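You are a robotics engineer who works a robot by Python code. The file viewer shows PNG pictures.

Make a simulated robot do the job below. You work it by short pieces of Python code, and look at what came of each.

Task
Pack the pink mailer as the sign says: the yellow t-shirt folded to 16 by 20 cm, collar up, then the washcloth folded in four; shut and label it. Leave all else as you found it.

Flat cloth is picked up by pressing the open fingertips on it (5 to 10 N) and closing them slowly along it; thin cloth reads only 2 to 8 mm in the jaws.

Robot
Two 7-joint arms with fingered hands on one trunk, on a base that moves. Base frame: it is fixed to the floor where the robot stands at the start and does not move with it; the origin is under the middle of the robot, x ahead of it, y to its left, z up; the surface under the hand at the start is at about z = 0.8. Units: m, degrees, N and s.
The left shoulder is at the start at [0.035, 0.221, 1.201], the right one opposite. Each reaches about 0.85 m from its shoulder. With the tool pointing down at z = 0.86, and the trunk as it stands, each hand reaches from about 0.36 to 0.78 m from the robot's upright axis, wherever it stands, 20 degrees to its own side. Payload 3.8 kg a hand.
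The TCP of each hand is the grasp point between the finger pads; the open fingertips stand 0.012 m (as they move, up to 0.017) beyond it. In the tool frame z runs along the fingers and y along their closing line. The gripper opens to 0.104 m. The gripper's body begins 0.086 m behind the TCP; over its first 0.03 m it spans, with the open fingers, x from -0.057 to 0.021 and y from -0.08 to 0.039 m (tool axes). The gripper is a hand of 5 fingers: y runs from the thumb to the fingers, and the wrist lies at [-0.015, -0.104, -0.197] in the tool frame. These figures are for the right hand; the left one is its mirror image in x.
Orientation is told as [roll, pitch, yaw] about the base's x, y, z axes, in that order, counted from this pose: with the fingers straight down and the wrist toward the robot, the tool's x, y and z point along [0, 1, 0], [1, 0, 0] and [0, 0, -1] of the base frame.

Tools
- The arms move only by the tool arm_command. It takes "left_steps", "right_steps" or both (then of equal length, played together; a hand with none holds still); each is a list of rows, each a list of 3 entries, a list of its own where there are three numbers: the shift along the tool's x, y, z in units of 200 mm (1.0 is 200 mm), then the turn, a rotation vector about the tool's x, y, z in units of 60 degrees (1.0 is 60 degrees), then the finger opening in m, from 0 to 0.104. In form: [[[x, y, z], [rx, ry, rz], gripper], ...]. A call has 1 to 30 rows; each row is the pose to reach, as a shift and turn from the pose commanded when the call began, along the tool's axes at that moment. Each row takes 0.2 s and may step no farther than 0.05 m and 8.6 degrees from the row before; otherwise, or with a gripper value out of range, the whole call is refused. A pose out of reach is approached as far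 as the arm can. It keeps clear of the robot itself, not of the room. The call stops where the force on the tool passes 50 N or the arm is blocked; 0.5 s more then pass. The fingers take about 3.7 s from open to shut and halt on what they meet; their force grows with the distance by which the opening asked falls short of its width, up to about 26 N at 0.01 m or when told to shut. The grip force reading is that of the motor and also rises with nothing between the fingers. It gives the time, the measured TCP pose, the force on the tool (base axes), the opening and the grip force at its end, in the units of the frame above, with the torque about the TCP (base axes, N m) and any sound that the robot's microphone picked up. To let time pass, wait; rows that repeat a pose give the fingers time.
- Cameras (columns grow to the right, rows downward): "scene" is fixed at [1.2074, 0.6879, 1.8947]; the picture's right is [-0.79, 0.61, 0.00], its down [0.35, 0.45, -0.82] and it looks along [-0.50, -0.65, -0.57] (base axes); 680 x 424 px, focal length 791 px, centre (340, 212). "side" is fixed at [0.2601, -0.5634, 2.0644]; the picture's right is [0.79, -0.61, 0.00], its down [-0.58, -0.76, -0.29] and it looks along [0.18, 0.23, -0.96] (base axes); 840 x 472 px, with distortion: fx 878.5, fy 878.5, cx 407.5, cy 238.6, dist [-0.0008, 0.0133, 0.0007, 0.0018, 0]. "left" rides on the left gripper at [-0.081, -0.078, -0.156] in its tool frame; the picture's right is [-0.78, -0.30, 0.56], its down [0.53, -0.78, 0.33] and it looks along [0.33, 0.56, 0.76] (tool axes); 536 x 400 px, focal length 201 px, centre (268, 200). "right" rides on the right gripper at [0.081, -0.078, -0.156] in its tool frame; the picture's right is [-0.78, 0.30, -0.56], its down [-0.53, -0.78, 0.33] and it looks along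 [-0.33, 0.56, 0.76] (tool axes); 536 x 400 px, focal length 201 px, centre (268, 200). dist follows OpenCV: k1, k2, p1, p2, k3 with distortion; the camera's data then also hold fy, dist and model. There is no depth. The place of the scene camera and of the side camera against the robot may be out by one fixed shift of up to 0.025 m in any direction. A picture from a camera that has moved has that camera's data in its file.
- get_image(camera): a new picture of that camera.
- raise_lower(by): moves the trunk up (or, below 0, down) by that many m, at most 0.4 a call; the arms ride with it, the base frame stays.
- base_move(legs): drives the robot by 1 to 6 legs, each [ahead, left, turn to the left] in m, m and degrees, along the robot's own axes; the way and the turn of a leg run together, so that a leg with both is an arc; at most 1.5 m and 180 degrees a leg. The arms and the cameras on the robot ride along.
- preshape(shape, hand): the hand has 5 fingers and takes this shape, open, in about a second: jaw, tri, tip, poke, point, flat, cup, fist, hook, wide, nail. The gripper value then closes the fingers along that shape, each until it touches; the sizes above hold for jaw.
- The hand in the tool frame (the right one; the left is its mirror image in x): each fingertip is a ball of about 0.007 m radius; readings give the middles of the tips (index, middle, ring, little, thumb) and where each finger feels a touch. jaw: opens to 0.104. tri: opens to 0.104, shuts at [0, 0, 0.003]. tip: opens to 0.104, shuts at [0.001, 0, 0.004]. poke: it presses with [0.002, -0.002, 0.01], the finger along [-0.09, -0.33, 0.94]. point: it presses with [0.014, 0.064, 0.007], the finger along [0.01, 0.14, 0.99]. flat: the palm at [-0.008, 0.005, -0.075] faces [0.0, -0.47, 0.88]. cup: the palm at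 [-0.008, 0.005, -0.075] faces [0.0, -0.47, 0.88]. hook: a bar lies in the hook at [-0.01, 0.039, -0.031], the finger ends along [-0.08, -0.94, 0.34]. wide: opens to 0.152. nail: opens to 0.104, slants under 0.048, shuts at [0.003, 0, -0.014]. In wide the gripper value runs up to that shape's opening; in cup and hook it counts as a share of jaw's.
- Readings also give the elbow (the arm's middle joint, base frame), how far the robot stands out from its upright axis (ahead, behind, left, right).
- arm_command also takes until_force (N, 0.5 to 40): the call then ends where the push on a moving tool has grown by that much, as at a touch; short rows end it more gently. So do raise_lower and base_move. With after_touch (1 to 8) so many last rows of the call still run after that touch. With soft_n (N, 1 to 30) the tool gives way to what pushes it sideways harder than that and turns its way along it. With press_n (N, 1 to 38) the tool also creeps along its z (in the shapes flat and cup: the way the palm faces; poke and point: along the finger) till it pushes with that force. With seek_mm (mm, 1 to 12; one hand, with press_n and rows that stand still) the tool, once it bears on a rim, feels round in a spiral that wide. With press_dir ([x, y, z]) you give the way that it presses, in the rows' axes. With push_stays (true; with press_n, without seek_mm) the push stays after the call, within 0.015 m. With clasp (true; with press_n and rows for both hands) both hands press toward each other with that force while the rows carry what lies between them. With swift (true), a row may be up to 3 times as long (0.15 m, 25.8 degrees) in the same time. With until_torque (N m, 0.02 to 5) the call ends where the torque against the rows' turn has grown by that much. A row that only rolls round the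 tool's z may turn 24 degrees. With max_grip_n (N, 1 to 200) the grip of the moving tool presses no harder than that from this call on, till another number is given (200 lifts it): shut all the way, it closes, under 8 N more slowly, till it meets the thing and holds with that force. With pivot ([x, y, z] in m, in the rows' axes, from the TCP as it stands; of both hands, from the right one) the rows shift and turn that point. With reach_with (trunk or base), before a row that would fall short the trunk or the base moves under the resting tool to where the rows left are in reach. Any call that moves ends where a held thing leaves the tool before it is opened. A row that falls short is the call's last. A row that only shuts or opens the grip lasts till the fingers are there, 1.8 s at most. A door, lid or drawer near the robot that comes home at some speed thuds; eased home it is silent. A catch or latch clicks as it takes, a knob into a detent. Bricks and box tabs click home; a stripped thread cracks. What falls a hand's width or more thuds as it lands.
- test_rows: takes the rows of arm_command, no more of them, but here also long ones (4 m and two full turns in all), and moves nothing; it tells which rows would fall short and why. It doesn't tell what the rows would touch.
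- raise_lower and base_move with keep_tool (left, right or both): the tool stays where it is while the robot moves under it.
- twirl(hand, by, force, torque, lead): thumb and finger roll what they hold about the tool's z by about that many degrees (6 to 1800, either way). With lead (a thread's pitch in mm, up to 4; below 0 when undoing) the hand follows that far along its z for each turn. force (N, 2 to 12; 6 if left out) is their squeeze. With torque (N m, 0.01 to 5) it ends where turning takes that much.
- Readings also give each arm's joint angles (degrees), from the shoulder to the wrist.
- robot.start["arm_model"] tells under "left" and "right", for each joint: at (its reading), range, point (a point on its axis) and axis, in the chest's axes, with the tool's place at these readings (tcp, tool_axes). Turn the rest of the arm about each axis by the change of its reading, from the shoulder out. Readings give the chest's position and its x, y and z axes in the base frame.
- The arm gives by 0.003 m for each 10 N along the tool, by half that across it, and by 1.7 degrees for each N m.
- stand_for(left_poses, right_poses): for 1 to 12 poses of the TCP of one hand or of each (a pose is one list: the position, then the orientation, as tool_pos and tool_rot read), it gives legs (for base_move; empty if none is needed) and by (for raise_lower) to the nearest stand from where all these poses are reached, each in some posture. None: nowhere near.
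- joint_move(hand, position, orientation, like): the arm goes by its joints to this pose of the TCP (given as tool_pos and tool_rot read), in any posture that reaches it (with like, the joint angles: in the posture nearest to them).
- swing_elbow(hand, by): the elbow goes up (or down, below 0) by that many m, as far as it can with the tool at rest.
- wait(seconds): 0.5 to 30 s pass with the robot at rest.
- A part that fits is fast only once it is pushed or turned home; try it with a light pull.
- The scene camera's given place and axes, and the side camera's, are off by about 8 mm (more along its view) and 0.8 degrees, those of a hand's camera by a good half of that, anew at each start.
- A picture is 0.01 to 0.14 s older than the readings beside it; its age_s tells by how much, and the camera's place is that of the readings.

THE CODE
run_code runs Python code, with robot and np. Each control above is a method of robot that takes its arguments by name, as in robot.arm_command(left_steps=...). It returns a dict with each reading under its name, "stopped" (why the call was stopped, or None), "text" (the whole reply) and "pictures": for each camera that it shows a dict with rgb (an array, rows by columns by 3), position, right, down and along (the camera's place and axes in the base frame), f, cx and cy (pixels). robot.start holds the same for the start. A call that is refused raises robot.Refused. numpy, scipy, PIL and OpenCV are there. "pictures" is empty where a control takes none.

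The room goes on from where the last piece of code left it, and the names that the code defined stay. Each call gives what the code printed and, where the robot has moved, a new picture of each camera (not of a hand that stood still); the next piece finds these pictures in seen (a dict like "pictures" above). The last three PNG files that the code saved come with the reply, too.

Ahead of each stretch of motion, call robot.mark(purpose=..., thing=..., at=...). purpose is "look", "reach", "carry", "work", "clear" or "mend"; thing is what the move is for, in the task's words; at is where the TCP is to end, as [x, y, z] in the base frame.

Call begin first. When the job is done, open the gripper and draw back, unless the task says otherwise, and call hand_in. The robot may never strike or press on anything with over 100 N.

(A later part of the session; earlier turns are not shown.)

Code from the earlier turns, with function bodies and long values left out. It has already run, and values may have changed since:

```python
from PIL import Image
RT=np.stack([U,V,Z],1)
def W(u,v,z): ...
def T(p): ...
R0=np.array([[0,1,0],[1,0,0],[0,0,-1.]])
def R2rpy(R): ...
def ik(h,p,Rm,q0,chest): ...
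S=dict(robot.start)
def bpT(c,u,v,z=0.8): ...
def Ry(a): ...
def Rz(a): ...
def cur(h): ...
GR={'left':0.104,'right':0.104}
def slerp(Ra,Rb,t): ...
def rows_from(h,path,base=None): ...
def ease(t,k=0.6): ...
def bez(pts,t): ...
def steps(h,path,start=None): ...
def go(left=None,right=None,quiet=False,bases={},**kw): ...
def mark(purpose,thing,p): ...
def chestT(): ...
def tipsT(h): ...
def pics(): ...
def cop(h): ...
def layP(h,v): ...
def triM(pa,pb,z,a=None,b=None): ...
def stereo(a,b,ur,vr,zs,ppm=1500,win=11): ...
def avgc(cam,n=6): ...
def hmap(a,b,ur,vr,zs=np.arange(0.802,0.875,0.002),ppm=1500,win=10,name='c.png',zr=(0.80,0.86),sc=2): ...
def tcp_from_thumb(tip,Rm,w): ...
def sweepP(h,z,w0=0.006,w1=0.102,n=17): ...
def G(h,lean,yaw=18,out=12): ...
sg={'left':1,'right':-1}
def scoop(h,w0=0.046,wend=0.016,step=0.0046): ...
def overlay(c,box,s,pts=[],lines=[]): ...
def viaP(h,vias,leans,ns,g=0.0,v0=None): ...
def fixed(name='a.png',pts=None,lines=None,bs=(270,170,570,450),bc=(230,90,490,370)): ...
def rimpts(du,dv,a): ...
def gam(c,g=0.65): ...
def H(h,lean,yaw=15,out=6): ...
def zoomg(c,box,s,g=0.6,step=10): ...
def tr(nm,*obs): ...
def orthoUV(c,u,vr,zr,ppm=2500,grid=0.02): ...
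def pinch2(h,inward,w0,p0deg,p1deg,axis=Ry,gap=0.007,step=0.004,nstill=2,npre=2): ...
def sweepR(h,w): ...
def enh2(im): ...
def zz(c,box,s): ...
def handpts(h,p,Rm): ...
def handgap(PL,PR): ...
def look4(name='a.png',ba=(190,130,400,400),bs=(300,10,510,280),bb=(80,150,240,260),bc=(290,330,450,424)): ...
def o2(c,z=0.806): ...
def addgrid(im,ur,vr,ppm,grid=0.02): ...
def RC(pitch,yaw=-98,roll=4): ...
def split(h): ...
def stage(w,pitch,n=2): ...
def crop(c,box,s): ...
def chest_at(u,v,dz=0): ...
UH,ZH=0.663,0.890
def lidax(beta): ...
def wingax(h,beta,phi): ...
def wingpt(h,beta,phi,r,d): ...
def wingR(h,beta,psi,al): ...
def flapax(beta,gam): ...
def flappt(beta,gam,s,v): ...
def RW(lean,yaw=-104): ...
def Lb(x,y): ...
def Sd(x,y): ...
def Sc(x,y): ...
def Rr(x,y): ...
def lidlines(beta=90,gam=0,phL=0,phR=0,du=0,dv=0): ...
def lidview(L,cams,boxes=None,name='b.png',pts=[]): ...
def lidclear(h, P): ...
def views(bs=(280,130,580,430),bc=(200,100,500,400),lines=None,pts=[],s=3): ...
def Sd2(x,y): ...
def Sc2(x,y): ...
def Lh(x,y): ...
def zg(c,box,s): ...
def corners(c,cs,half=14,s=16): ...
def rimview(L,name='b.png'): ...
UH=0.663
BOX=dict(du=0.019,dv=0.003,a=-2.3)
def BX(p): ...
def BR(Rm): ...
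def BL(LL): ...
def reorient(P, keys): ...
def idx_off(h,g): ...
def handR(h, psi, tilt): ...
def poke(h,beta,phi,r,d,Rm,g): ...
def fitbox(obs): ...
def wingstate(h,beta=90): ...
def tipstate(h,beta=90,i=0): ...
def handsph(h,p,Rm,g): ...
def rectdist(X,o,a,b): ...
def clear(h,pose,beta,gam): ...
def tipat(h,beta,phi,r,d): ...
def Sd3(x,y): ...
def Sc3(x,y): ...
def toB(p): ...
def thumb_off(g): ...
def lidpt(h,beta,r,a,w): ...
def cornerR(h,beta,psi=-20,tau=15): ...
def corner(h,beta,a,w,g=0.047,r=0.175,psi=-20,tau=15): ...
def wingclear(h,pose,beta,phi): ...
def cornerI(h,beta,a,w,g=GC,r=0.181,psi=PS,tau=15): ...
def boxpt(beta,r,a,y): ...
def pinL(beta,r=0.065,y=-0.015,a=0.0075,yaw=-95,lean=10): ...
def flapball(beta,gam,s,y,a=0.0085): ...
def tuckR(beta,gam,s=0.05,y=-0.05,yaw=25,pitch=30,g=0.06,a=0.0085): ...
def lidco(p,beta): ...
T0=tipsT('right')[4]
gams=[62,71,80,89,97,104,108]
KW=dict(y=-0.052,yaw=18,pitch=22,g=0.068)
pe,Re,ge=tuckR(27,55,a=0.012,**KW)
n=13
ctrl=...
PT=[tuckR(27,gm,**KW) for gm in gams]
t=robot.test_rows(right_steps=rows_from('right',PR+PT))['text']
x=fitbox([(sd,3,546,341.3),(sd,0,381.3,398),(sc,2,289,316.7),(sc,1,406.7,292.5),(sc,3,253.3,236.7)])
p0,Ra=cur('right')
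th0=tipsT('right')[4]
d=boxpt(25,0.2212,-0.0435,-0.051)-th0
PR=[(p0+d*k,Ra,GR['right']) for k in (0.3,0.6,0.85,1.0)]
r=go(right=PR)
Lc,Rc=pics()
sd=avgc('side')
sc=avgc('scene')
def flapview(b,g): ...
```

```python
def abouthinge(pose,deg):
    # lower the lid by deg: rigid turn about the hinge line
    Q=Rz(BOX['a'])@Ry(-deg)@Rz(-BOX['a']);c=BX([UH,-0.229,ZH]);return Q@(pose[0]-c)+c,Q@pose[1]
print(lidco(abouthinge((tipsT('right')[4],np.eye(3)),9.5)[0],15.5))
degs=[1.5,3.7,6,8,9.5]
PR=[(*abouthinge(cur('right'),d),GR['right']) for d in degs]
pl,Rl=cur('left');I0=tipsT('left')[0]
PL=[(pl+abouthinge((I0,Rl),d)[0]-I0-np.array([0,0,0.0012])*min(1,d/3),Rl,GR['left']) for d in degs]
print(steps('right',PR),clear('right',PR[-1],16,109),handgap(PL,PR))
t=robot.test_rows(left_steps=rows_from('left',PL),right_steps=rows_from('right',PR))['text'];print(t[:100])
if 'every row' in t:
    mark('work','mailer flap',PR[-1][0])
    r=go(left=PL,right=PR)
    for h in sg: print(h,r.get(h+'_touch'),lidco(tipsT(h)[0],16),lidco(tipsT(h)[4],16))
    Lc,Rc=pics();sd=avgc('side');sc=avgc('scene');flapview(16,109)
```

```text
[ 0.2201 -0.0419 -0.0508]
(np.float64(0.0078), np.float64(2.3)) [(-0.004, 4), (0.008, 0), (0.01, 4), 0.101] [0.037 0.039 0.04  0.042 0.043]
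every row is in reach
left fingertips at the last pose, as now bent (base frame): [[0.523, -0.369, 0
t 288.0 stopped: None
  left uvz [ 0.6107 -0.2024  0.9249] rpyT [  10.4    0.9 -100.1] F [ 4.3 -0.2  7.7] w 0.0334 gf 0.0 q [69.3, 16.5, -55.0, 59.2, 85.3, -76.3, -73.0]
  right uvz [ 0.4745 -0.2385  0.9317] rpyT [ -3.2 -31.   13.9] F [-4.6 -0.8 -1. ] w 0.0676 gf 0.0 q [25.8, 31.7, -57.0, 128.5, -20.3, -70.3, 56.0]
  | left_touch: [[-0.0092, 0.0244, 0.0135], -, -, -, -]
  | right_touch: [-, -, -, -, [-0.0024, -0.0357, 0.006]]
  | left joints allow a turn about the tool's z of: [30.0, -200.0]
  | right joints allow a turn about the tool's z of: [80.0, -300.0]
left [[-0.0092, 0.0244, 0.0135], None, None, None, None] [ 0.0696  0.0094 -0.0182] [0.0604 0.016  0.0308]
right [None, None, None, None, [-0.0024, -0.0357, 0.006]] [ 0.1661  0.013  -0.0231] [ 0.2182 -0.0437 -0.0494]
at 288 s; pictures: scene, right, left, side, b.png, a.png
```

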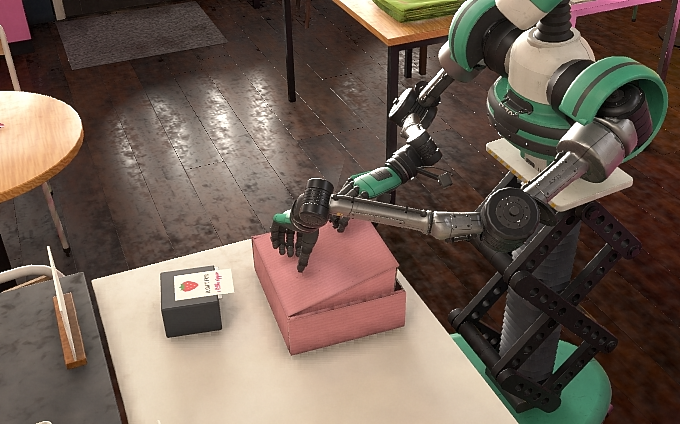

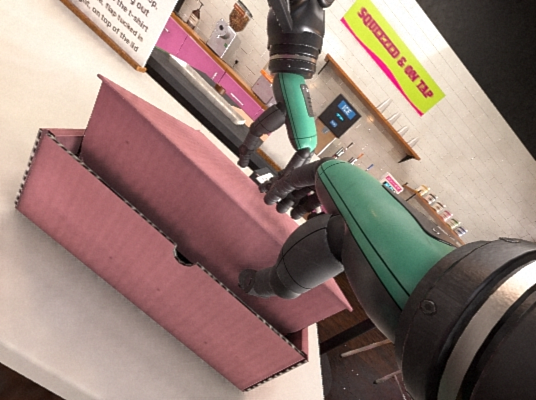

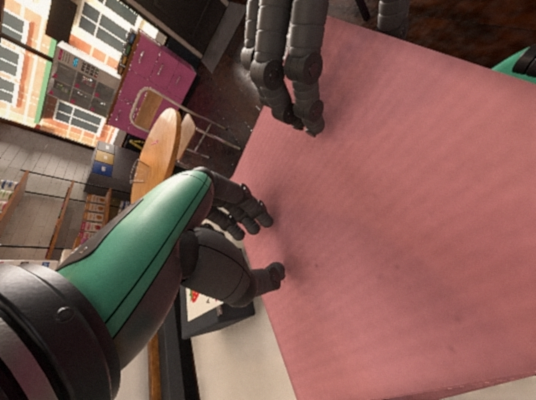

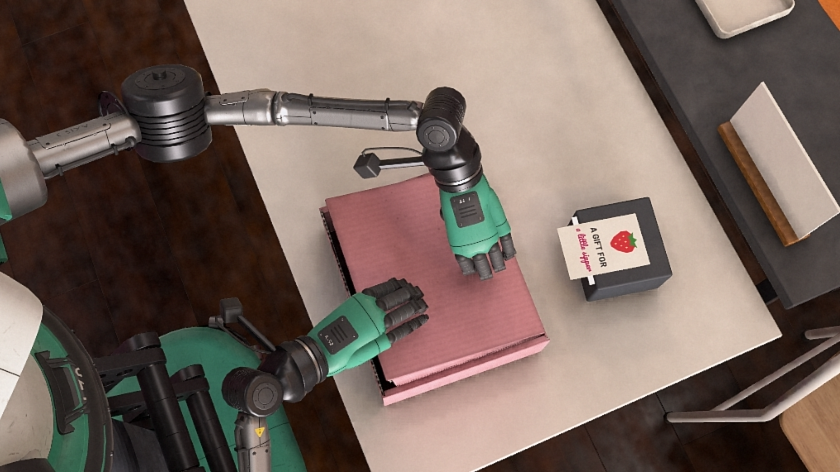

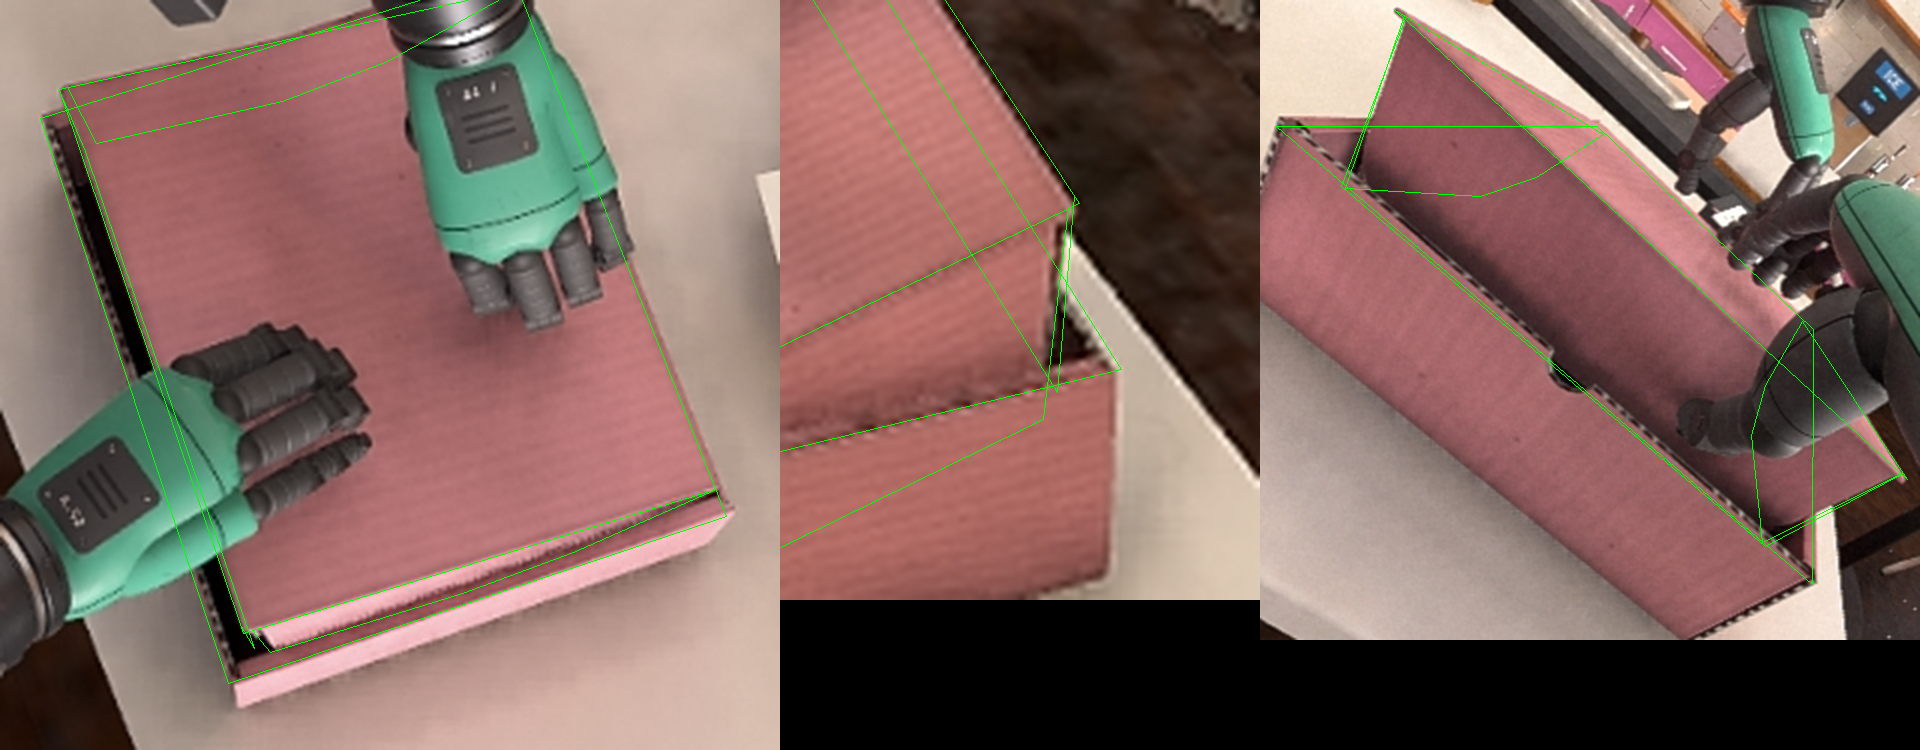

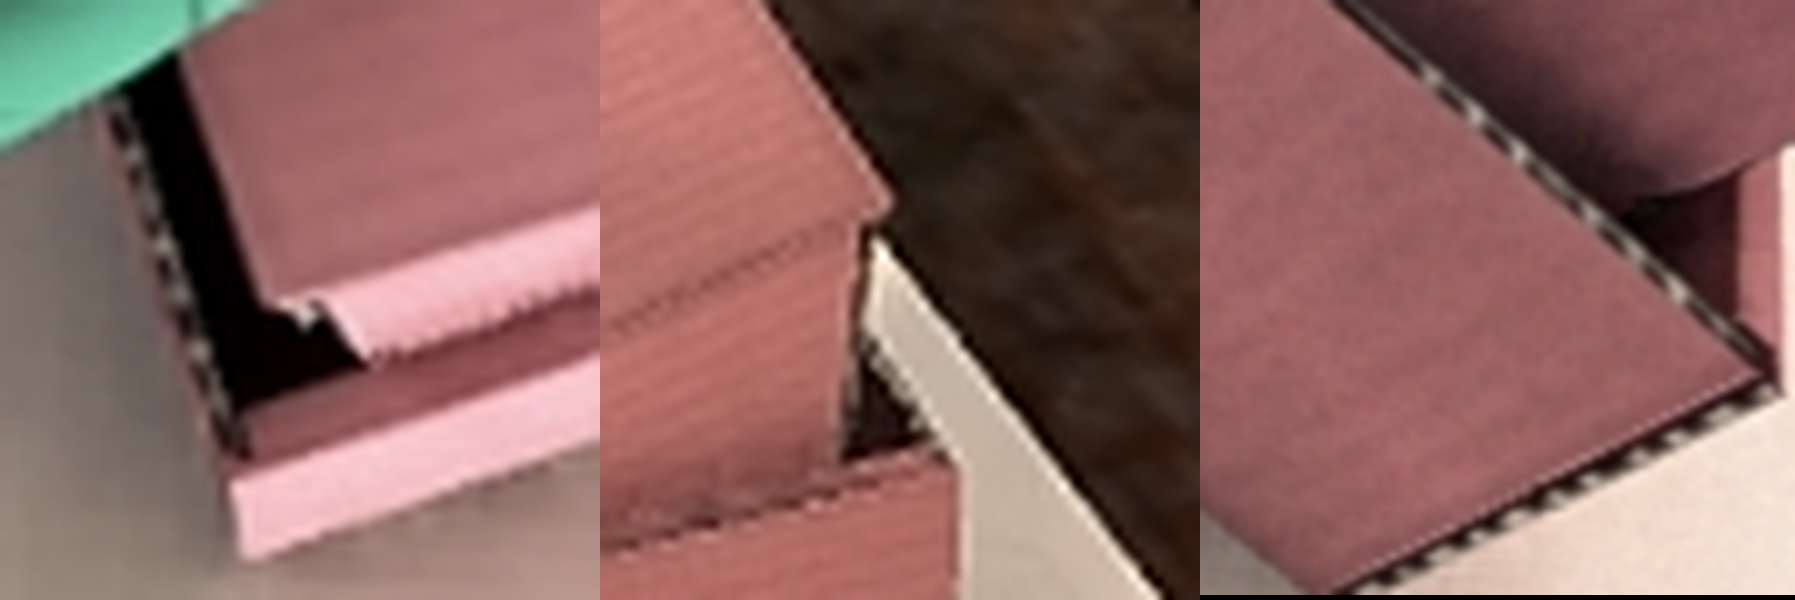

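```python
pr,Rr0=cur('right');gR=GR['right']
def pressR(beta,r,a,pitch,y=-0.03,yaw=18):
    Rm=BR(Rz(yaw)@Ry(-pitch)@R0);return (boxpt(beta,r,a,y)-Rm@idx_off('right',gR),Rm,gR)
c0=lidco(tipsT('right')[0],16)
PR=[]
for k,b in ((0.2,16),(0.45,16),(0.7,15.5),(0.9,14),(1,11.5),(1,8.5),(1,6),(1,4),(1,2.8)):
    Rm=slerp(Rr0,pressR(0,0,0,12)[1],k)
    PR.append((boxpt(b,c0[0]+(0.19-c0[0])*k,c0[1]+(0.009-c0[1])*k,c0[2]+(-0.03-c0[2])*k)-Rm@idx_off('right',gR),Rm,gR))
bb=[16,16,15.5,14,11.5,8.5,6,4,2.8]
pl,Rl=cur('left');I0=tipsT('left')[0]
PL=[(pl+abouthinge((I0,Rl),16-b)[0]-I0+np.array([0,0,0.0015]),Rl,GR['left']) for b in bb]
print(steps('right',PR),handgap(PL,PR))
for p,b in zip(PR,bb): print(toB(handsph('right',*p)[0][4]),clear('right',p,b,100))
t=robot.test_rows(left_steps=rows_from('left',PL),right_steps=rows_from('right',PR))['text'];print(t[:200])
if 'every row' in t:
    mark('work','mailer lid',PR[-1][0])
    r=go(left=PL,right=PR)
    for h in sg: print(h,r.get(h+'_touch'),lidco(tipsT(h)[0],0),lidco(tipsT(h)[4],0))
    Lc,Rc=pics();sd=avgc('side');sc=avgc('scene');flapview(2.8,93)
```

```text
(np.float64(0.01), np.float64(4.8)) [0.047 0.05  0.053 0.055 0.057 0.057 0.057 0.058 0.058]
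[-0.2299 -0.053   0.022 ] [(-0.004, 4), (0.005, 0), (0.013, 4), 0.104]
[-0.2385 -0.0556  0.0289] [(0.006, 4), (0.004, 0), (0.02, 4), 0.111]
[-0.2472 -0.058   0.0345] [(0.015, 4), (0.003, 0), (0.028, 4), 0.116]
[-0.2548 -0.0599  0.0356] [(0.022, 4), (0.002, 0), (0.032, 4), 0.118]
[-0.2599 -0.0609  0.0304] [(0.026, 4), (0.002, 0), (0.031, 4), 0.112]
[-0.2621 -0.0609  0.0207] [(0.027, 4), (0.002, 0), (0.027, 4), 0.103]
[-0.2636 -0.0609  0.0125] [(0.028, 4), (0.002, 0), (0.02, 0), 0.095]
[-0.2645 -0.0609  0.006 ] [(0.028, 4), (0.002, 0), (0.013, 0), 0.088]
[-0.2649 -0.0609  0.002 ] [(0.028, 4), (0.002, 0), (0.009, 0), 0.084]
every row is in reach
left fingertips at the last pose, as now bent (base frame): [[0.519, -0.368, 0.9], [0.534, -0.375, 0.904], [0.547, -0.382, 0.911], [0.557, -0.39, 0.925], [0.545, -0.326, 0.904]]

t 290.3 stopped: None
  left uvz [ 0.6051 -0.2034  0.91  ] rpyT [  10.2    0.8 -100.3] F [ 0.7 -1.9  5.7] w 0.0357 gf 0.1 q [67.5, 17.0, -55.3, 60.2, 85.0, -75.2, -73.3]
  right uvz [ 0.4397 -0.2433  0.905 ] rpyT [  0.  -12.4  13.6] F [-0.5  0.4  0.5] w 0.0688 gf 0.0 q [26.8, 29.4, -52.3, 129.4, 0.4, -82.2, 48.4]
  | left_touch: [[-0.01, 0.0273, 0.012], -, -, -, -]
  | left joints allow a turn about the tool's z of: [30.0, -210.0]
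  | right joints allow a turn about the tool's z of: [70.0, -250.0]
left [[-0.01, 0.0273, 0.012], None, None, None, None] [ 0.0696  0.0147 -0.0203] [0.0591 0.0171 0.0293]
right None [ 0.1873  0.0191 -0.0293] [ 0.2633  0.0034 -0.0596]
at 290 s; pictures: scene, right, left, side, b.png, a.png
```

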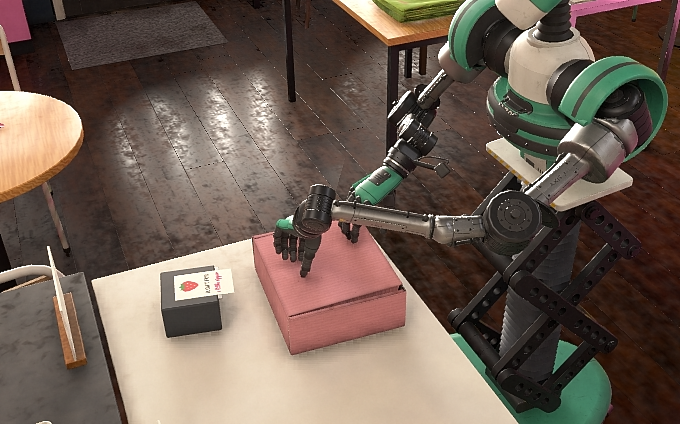

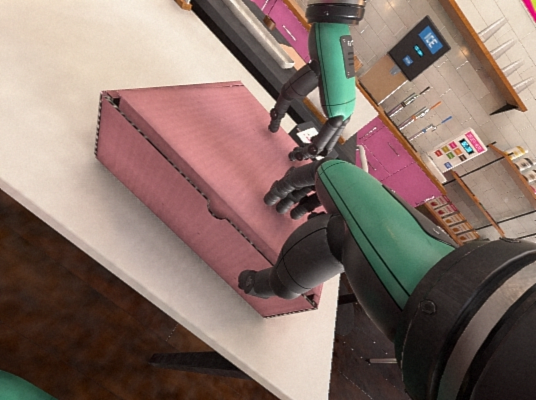

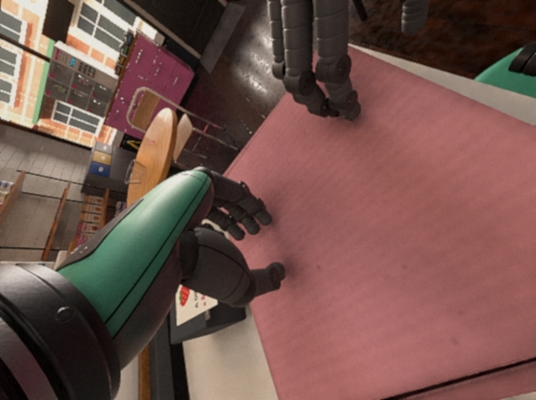

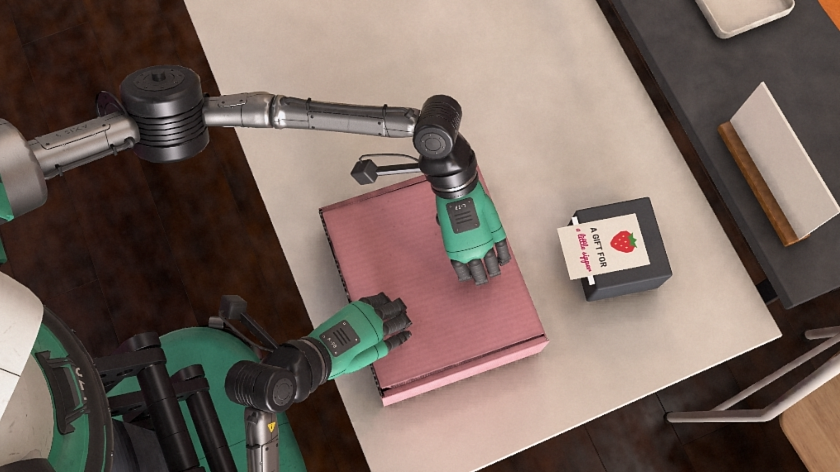

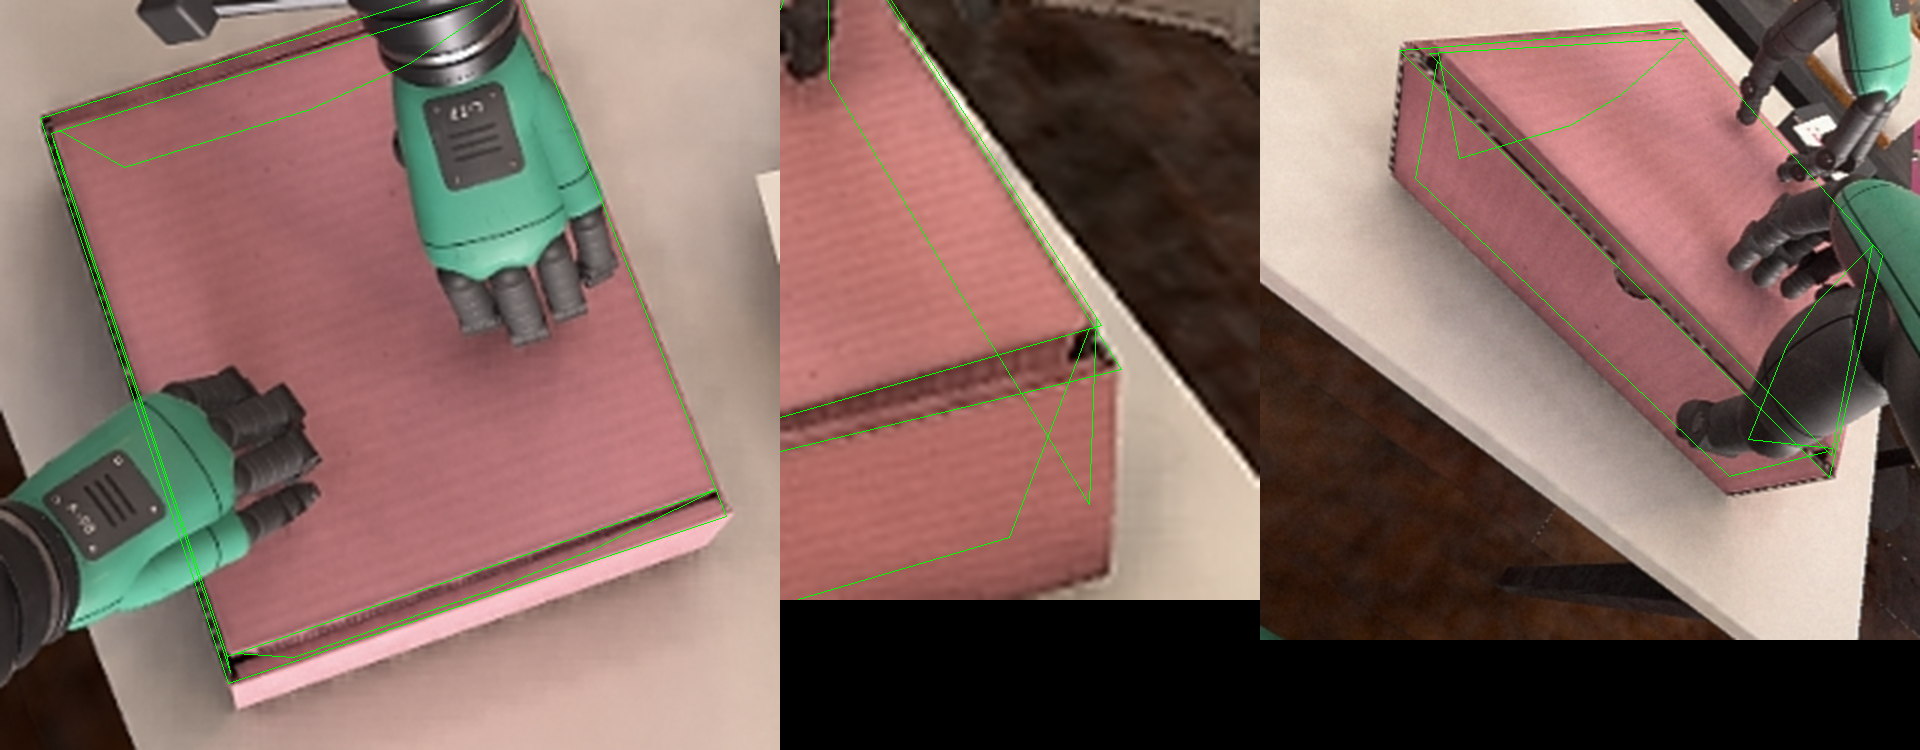

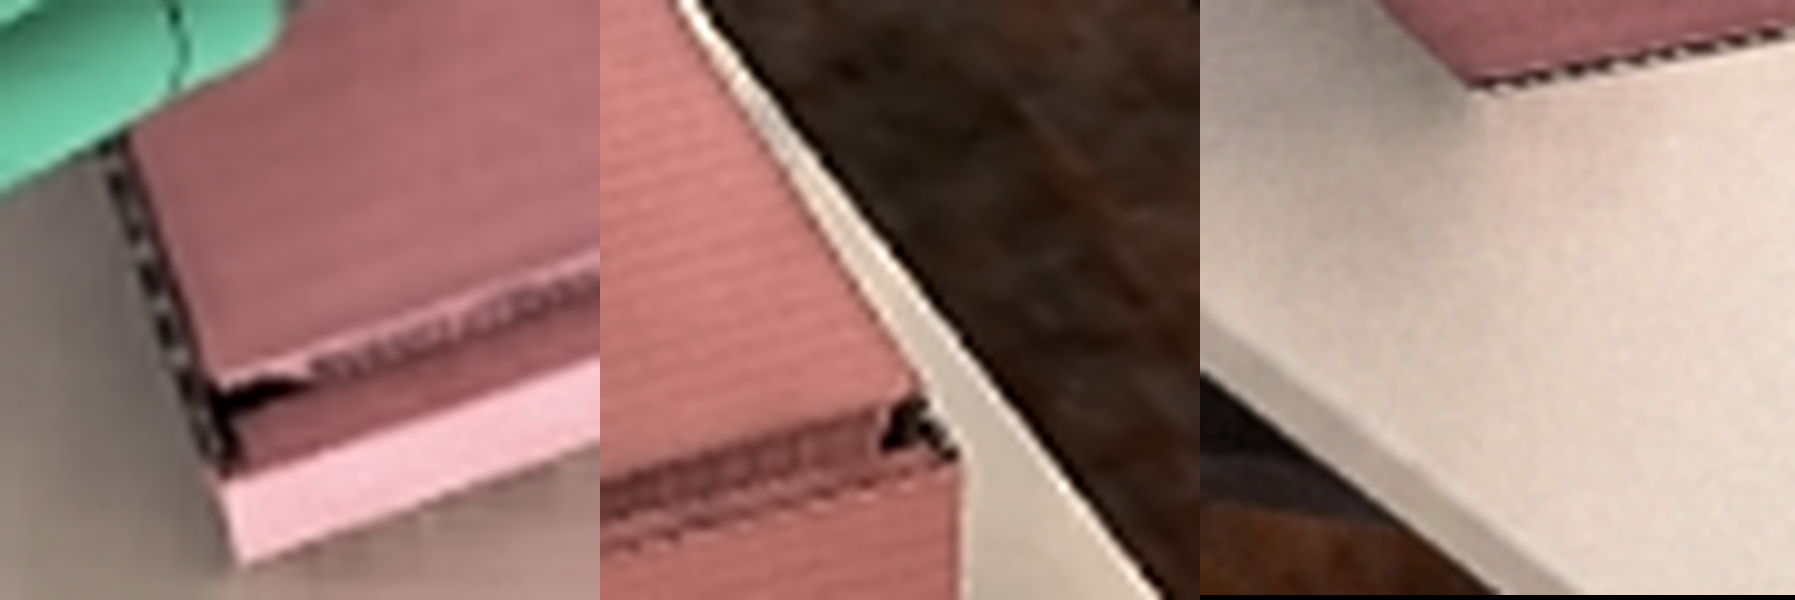

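```python
pr,Rr0=cur('right');pl,Rl=cur('left')
dz=[0.004,0.008,0.011,0.0135,0.0155]
PR=[(pr-[0,0,d],Rr0,gR) for d in dz];PL=[(pl+[0,0,d],Rl,GR['left']) for d in dz]
mark('work','mailer lid',PR[-1][0])
r=go(left=PL,right=PR,until_force=8)
for h in sg: print(h,r.get(h+'_touch'),lidco(tipsT(h)[0],0),lidco(tipsT(h)[1],0))
Lc,Rc=pics();sd=avgc('side');sc=avgc('scene');flapview(0,90)
```

```text
t 291.8 stopped: None
  left uvz [ 0.6043 -0.2022  0.9225] rpyT [  10.1    1.2 -100.4] F [ 0.1 -0.6  0.4] w 0.035 gf 0.0 q [68.4, 17.3, -55.0, 61.4, 84.8, -76.6, -72.0]
  right uvz [ 0.4401 -0.243   0.8903] rpyT [ -0.1 -12.6  13.6] F [-0.7  0.   3.5] w 0.0692 gf 0.1 q [25.4, 30.0, -53.1, 128.1, -1.3, -79.7, 49.2]
  | right_touch: [[0.0083, 0.0441, 0.0125], [-0.0111, 0.0412, 0.0116], -, -, -]
  | left joints allow a turn about the tool's z of: [30.0, -210.0]
  | right joints allow a turn about the tool's z of: [70.0, -250.0]
left None [ 0.0711  0.0275 -0.0174] [ 0.0552  0.0297 -0.0196]
right [[0.0083, 0.0441, 0.0125], [-0.0111, 0.0412, 0.0116], None, None, None] [ 0.187   0.0046 -0.029 ] [ 0.1807  0.0072 -0.0447]
at 292 s; pictures: scene, right, left, side, b.png, a.png
```

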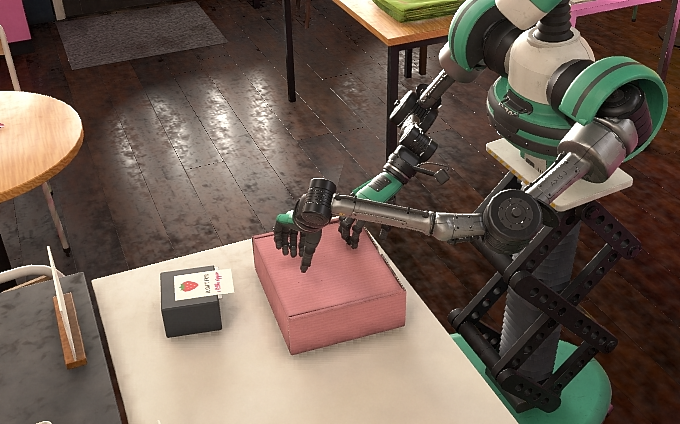

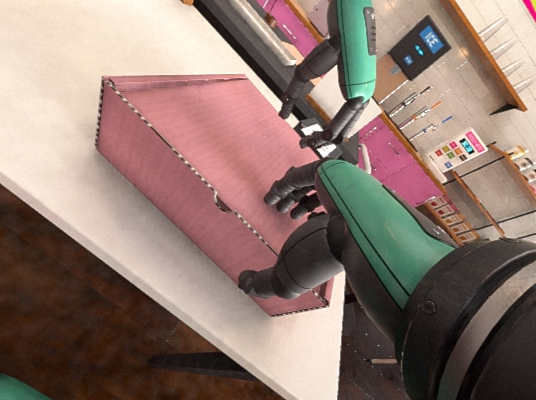

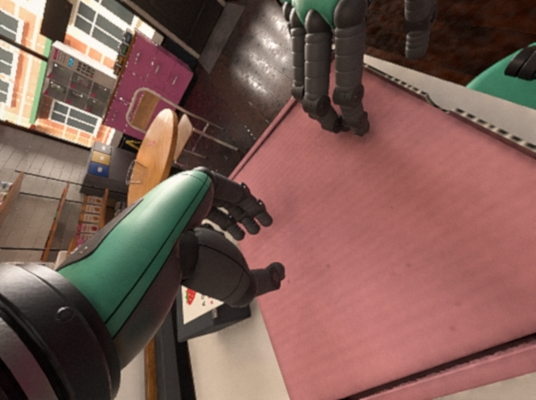

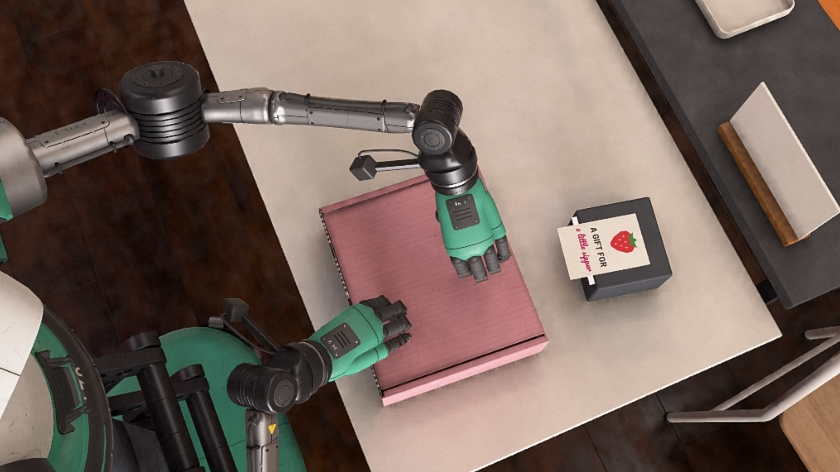

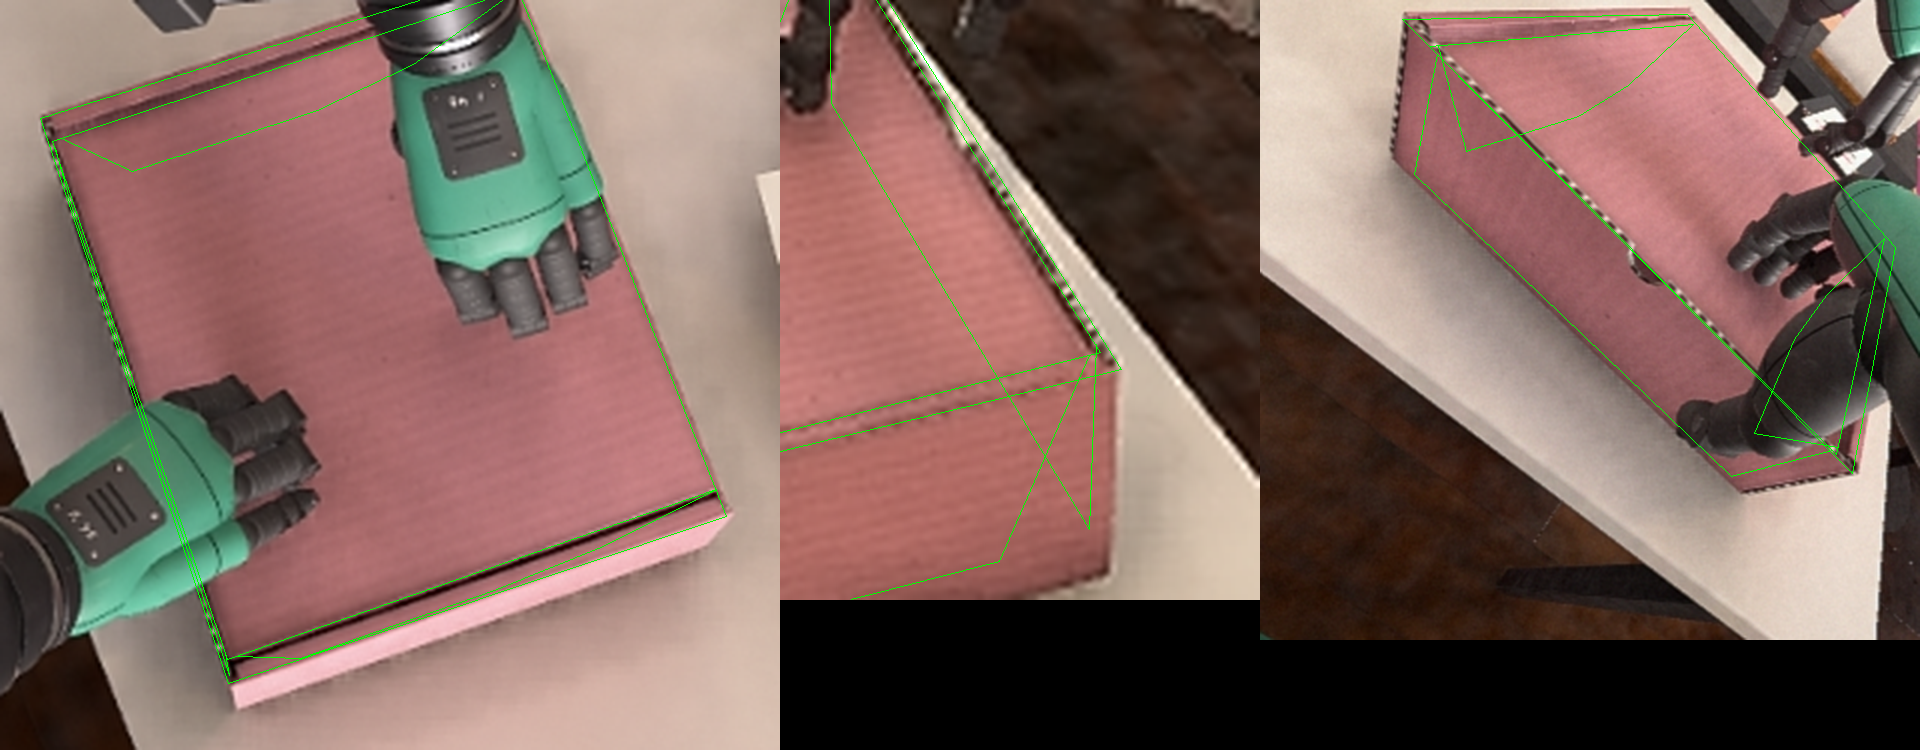

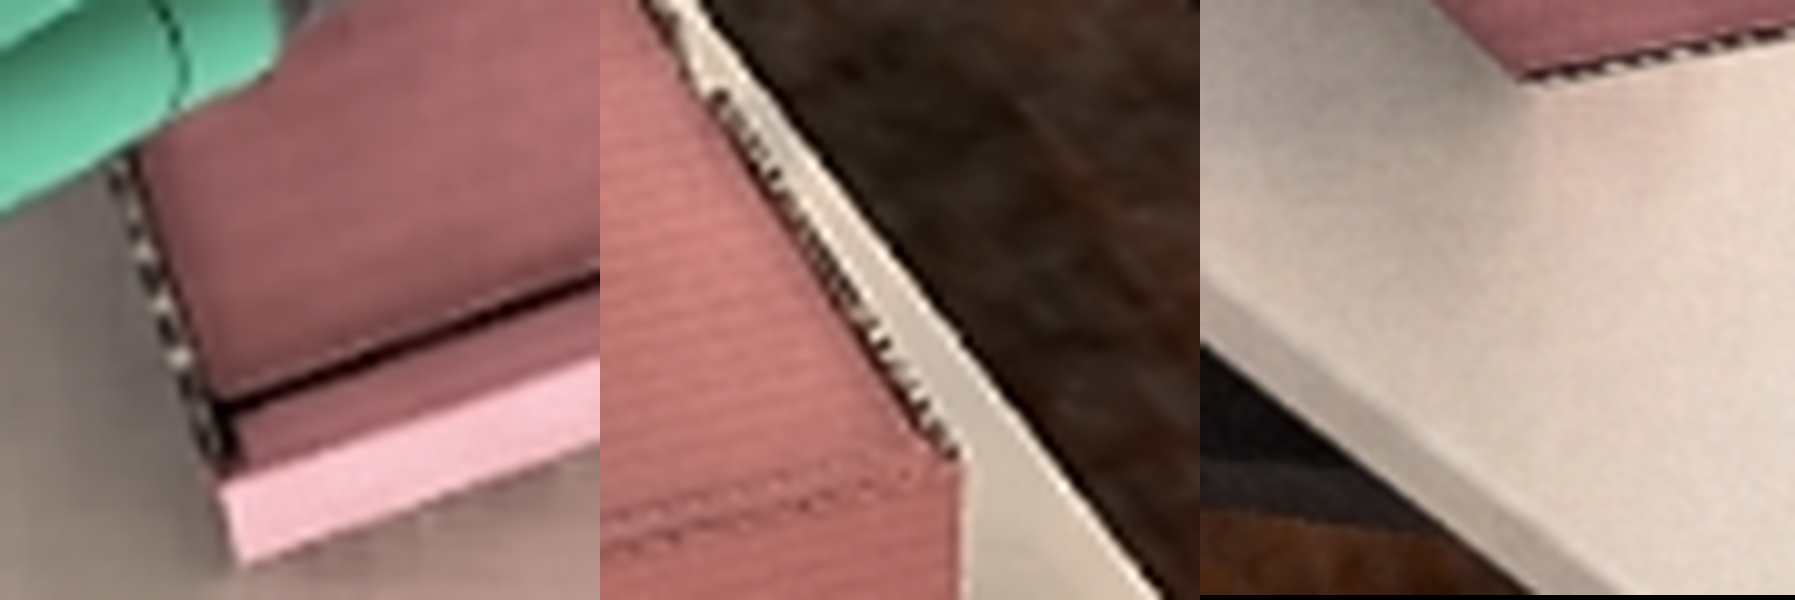

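```python
sd=avgc('side',8);sc=avgc('scene',8)
A=zoomg(sd,(545,190,685,310),7,g=0.7);B=zoomg(sc,(150,255,250,345),9,g=0.7)
print(type(A))
A=np.array(A);B=np.array(B)
Hh=max(A.shape[0],B.shape[0])
Image.fromarray(np.hstack([np.pad(i,((0,Hh-i.shape[0]),(0,0),(0,0))) for i in (A,B)])).save('a.png')
```

```text
<class 'numpy.ndarray'>
at 292 s; pictures: a.png
```

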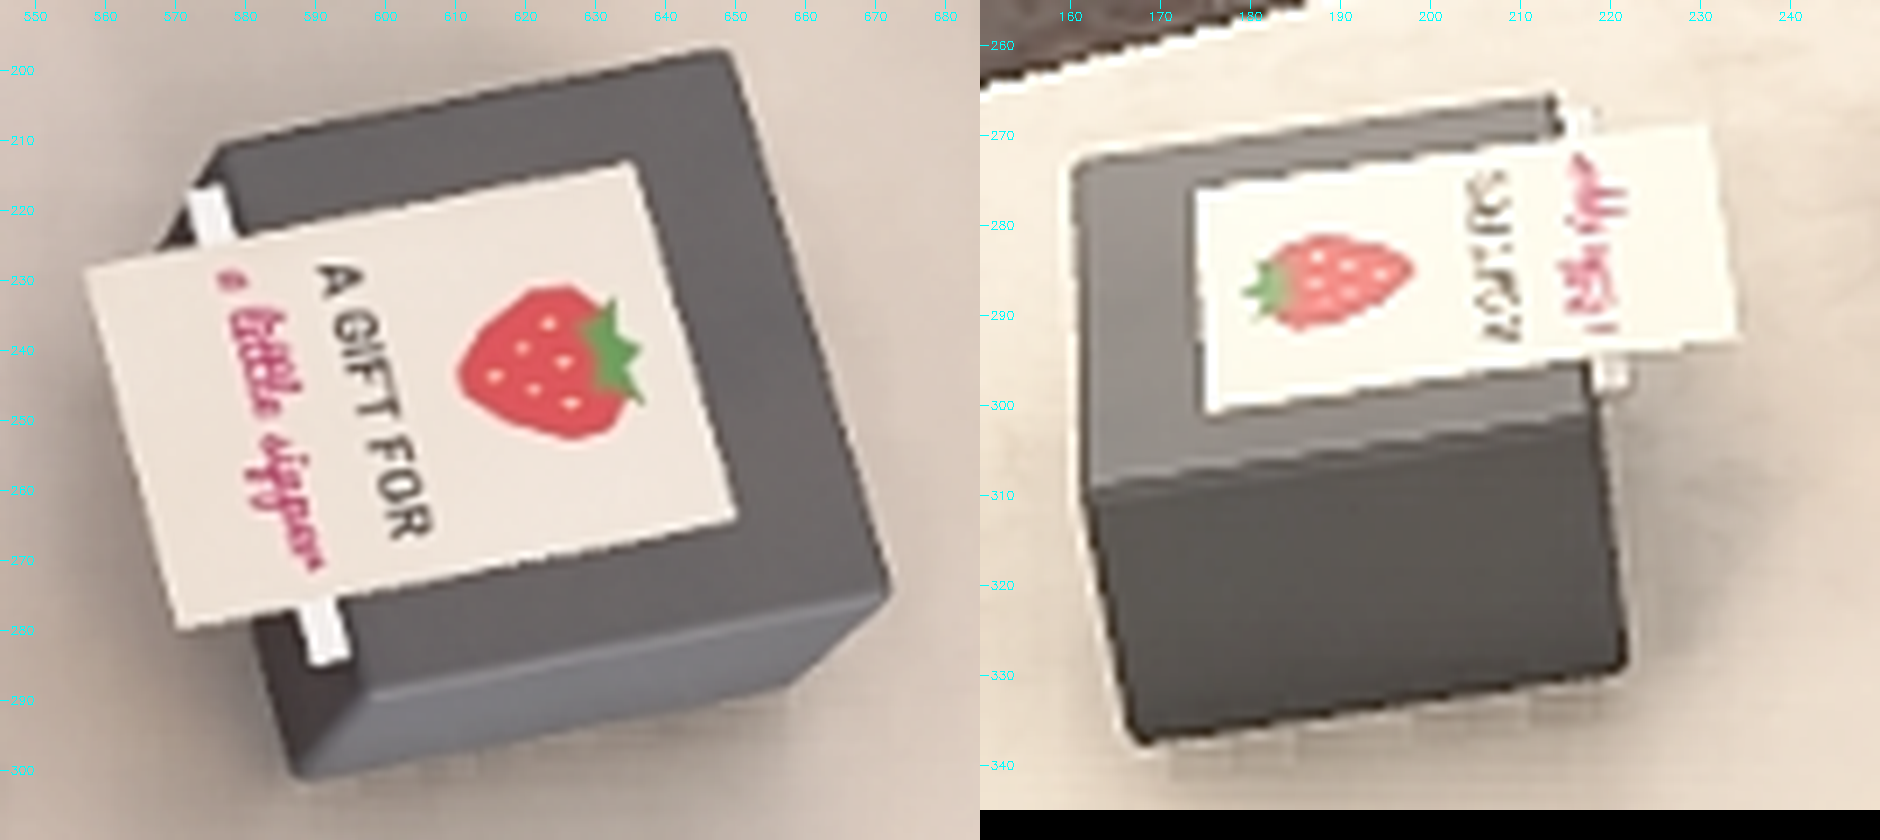

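```python
def s7(x,y): return (sd,545+x/7,190+y/7)
def c9(x,y): return (sc,150+(x-980)/9,255+y/9)
LNL=tr('label near-left',s7(82,270),c9(1739,341))
LNR=tr('label near-right',s7(178,630),c9(1707,121))
LFL=tr('label far-left',s7(633,161),c9(1207,416))
LFR=tr('label far-right',s7(738,518),c9(1194,188))
tr('bar left',s7(205,185),c9(1610,385));tr('bar right',s7(330,662),c9(1577,108))
tr('disp near-left top',s7(222,146),c9(1592,412));tr('disp near-right top',s7(365,697),c9(1556,93))
tr('disp far-left top',s7(728,46),c9(1088,490));tr('disp far-right top',s7(892,590),c9(1072,162))
print(np.linalg.norm(LNL-LNR),np.linalg.norm(LFL-LFR),np.linalg.norm(LNL-LFL),np.linalg.norm(LNR-LFR))
for a_,b_ in ((LNL,LFL),(LNR,LFR)): d=b_-a_;print(np.degrees(np.arctan2(d[1],d[0])))
for a_,b_ in ((LNR,LNL),(LFR,LFL)): d=b_-a_;print(np.degrees(np.arctan2(d[1],d[0]))-90)
print('chair foot',bpT(sd,668,417,0.0),'chair top',[bpT(sd,810,334,z).round(3) for z in (0.7,0.8,0.9)],[bpT(sc,0,262,z).round(3) for z in (0.7,0.8,0.9)])
print(S['trunk travel left (down, up)'],chestT())
```

```text
label near-left [ 0.7429 -0.2103  0.8754] [0.0001, 0.0001]
label near-right [ 0.7273 -0.2851  0.8763] [0.0001, 0.0001]
label far-left [ 0.8549 -0.2336  0.8764] [0.0003, 0.0003]
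label far-right [ 0.8391 -0.3086  0.8777] [0.0001, 0.0001]
bar left [ 0.773  -0.2046  0.8783] [0.0002, 0.0002]
bar right [ 0.7524 -0.3027  0.8755] [0.0003, 0.0003]
disp near-left top [ 0.7794 -0.1983  0.8781] [0.0004, 0.0004]
disp near-right top [ 0.7554 -0.3115  0.8745] [0.0001, 0.0001]
disp far-left top [ 0.8837 -0.2195  0.8776] [0.0003, 0.0003]
disp far-right top [ 0.8614 -0.3333  0.8744] [0.0001, 0.0001]
0.07641583998186348 0.07664757929266433 0.11433053525678541 0.11423556050043791
-11.738442294577622
-11.851184388595083
-11.82161890300037
-11.896501853793467
chair foot [ 1.0332 -0.5263  0.    ] chair top [array([ 1.081, -0.482,  0.7  ]), array([ 1.03 , -0.481,  0.8  ]), array([ 0.98 , -0.481,  0.9  ])] [array([ 1.185, -0.762,  0.7  ]), array([ 1.17 , -0.617,  0.8  ]), array([ 1.154, -0.472,  0.9  ])]
[-0.277, 0.179] (array([ 0.0136, -0.2267,  1.2056]), array([[ 0.9963, -0.0028,  0.0859],
       [ 0.0028,  1.    ,  0.0003],
       [-0.0859,  0.    ,  0.9963]]))
at 292 s; pictures: none, as the robot has not moved
```

```python
LO=np.array([0.7351,-0.2477,0.8762]);LA=-11.8
def labpt(l,m,z=0): return LO+Rz(LA)@np.array([l,m,z])
def sideR(eta,p,roll=0):
    e,pp=np.radians(eta),np.radians(p)
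    z=np.array([np.cos(pp)*np.sin(e),np.cos(pp)*np.cos(e),-np.sin(pp)]);y=np.array([np.sin(pp)*np.sin(e),np.sin(pp)*np.cos(e),np.cos(pp)])
    return np.column_stack([np.cross(y,z),y,z])@Rz(roll)
def boxd(X,c,a,half,top):
    q=(X-c)@Rz(a);return np.linalg.norm(np.maximum(np.c_[abs(q[:,0])-half[0],abs(q[:,1])-half[1],X[:,2]-top],0),axis=1)
def envclear(h,pose):
    X,rad=handsph(h,*pose)
    o=[boxd(X,BX([0.546,-0.2285,0]),BOX['a'],(0.117,0.138),0.892)-rad,boxd(X,labpt(0.087,0),LA,(0.054,0.058),0.876)-rad,boxd(X,np.array([0.684,0.157,0]),0,(0.306,0.623),0.801)-rad]
    q=(X-labpt(0.028,0,-0.003))@Rz(LA);o.append(np.linalg.norm(np.c_[q[:,0],np.maximum(abs(q[:,1])-0.05,0),q[:,2]],axis=1)-0.0035-rad)
    return [(round(float(a.min()),3),int(a.argmin())) for a in o]
for eta,p in ((22,26),(27,26),(32,26),(27,32)):
    Rm=sideR(eta,p);pose=(labpt(0.012,-0.022),Rm,0.03);print(eta,p,envclear('right',pose))
    for dz in (-0.12,-0.18,-0.22):
        cp,cR=chestT();q,e,a,pts=ik('right',pose[0],Rm,np.array([45,35,-30,60,115,-50,-70.]),(cp+[0,0,dz],cR));print('   ',dz,round(e,3),q.round(0),pts[3].round(2),pts[6].round(2))
def basepose(p,Rm): return [float(x) for x in W(*p)]+[float(x) for x in R2rpy(RT@Rm)]
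print(robot.stand_for(right_poses=[basepose(labpt(0.012,-0.022),sideR(27,26))]))
```

```text
22 26 [(0.032, 11), (0.013, 1), (0.025, 16), (0.011, 1)]
    -0.12 0.015 [  72.    7.  -40.   11.  148.  -67. -111.] [ 0.33 -0.46  0.99] [ 0.67 -0.43  0.89]
    -0.18 0.007 [  77.    7.  -44.   11.  151.  -68. -106.] [ 0.34 -0.46  0.95] [ 0.68 -0.43  0.88]
    -0.22 0.003 [  80.    8.  -46.   11.  151.  -68. -102.] [ 0.34 -0.46  0.93] [ 0.69 -0.43  0.88]
27 26 [(0.023, 11), (0.012, 1), (0.024, 16), (0.011, 1)]
    -0.12 0.007 [  71.    6.  -41.   11.  151.  -65. -113.] [ 0.33 -0.46  0.98] [ 0.67 -0.43  0.88]
    -0.18 0.0 [  71.    7.  -22.   20.  129.  -64. -102.] [ 0.33 -0.47  0.93] [ 0.68 -0.43  0.88]
    -0.22 0.0 [ 68.  10. -22.  32. 125. -60. -93.] [ 0.33 -0.48  0.88] [ 0.68 -0.43  0.88]
32 26 [(0.011, 14), (0.012, 1), (0.023, 16), (0.011, 1)]
    -0.12 0.0 [  65.    5.  -19.   19.  129.  -61. -110.] [ 0.32 -0.46  0.96] [ 0.67 -0.42  0.88]
    -0.18 0.0 [ 61.  11. -24.  40. 129. -52. -96.] [ 0.31 -0.49  0.88] [ 0.67 -0.42  0.88]
    -0.22 0.0 [ 62.  12. -23.  46. 123. -50. -88.] [ 0.31 -0.5   0.85] [ 0.67 -0.42  0.88]
27 32 [(0.023, 14), (0.011, 1), (0.047, 16), (0.009, 1)]
    -0.12 0.004 [  74.    7.  -48.   11.  151.  -63. -109.] [ 0.33 -0.46  0.99] [ 0.67 -0.43  0.9 ]
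    -0.18 0.0 [ 69.  10. -27.  29. 125. -59. -93.] [ 0.33 -0.48  0.92] [ 0.68 -0.43  0.9 ]
    -0.22 0.0 [ 70.  12. -27.  36. 121. -57. -86.] [ 0.33 -0.49  0.88] [ 0.68 -0.43  0.9 ]
{'stopped': None, 'text': 'legs: [[0.075, 0.0, 0.0]]\nby: -0.2', 'legs': [[0.075, 0.0, 0.0]], 'by': -0.2, 'pictures': {}}
at 292 s; pictures: scene, side
```

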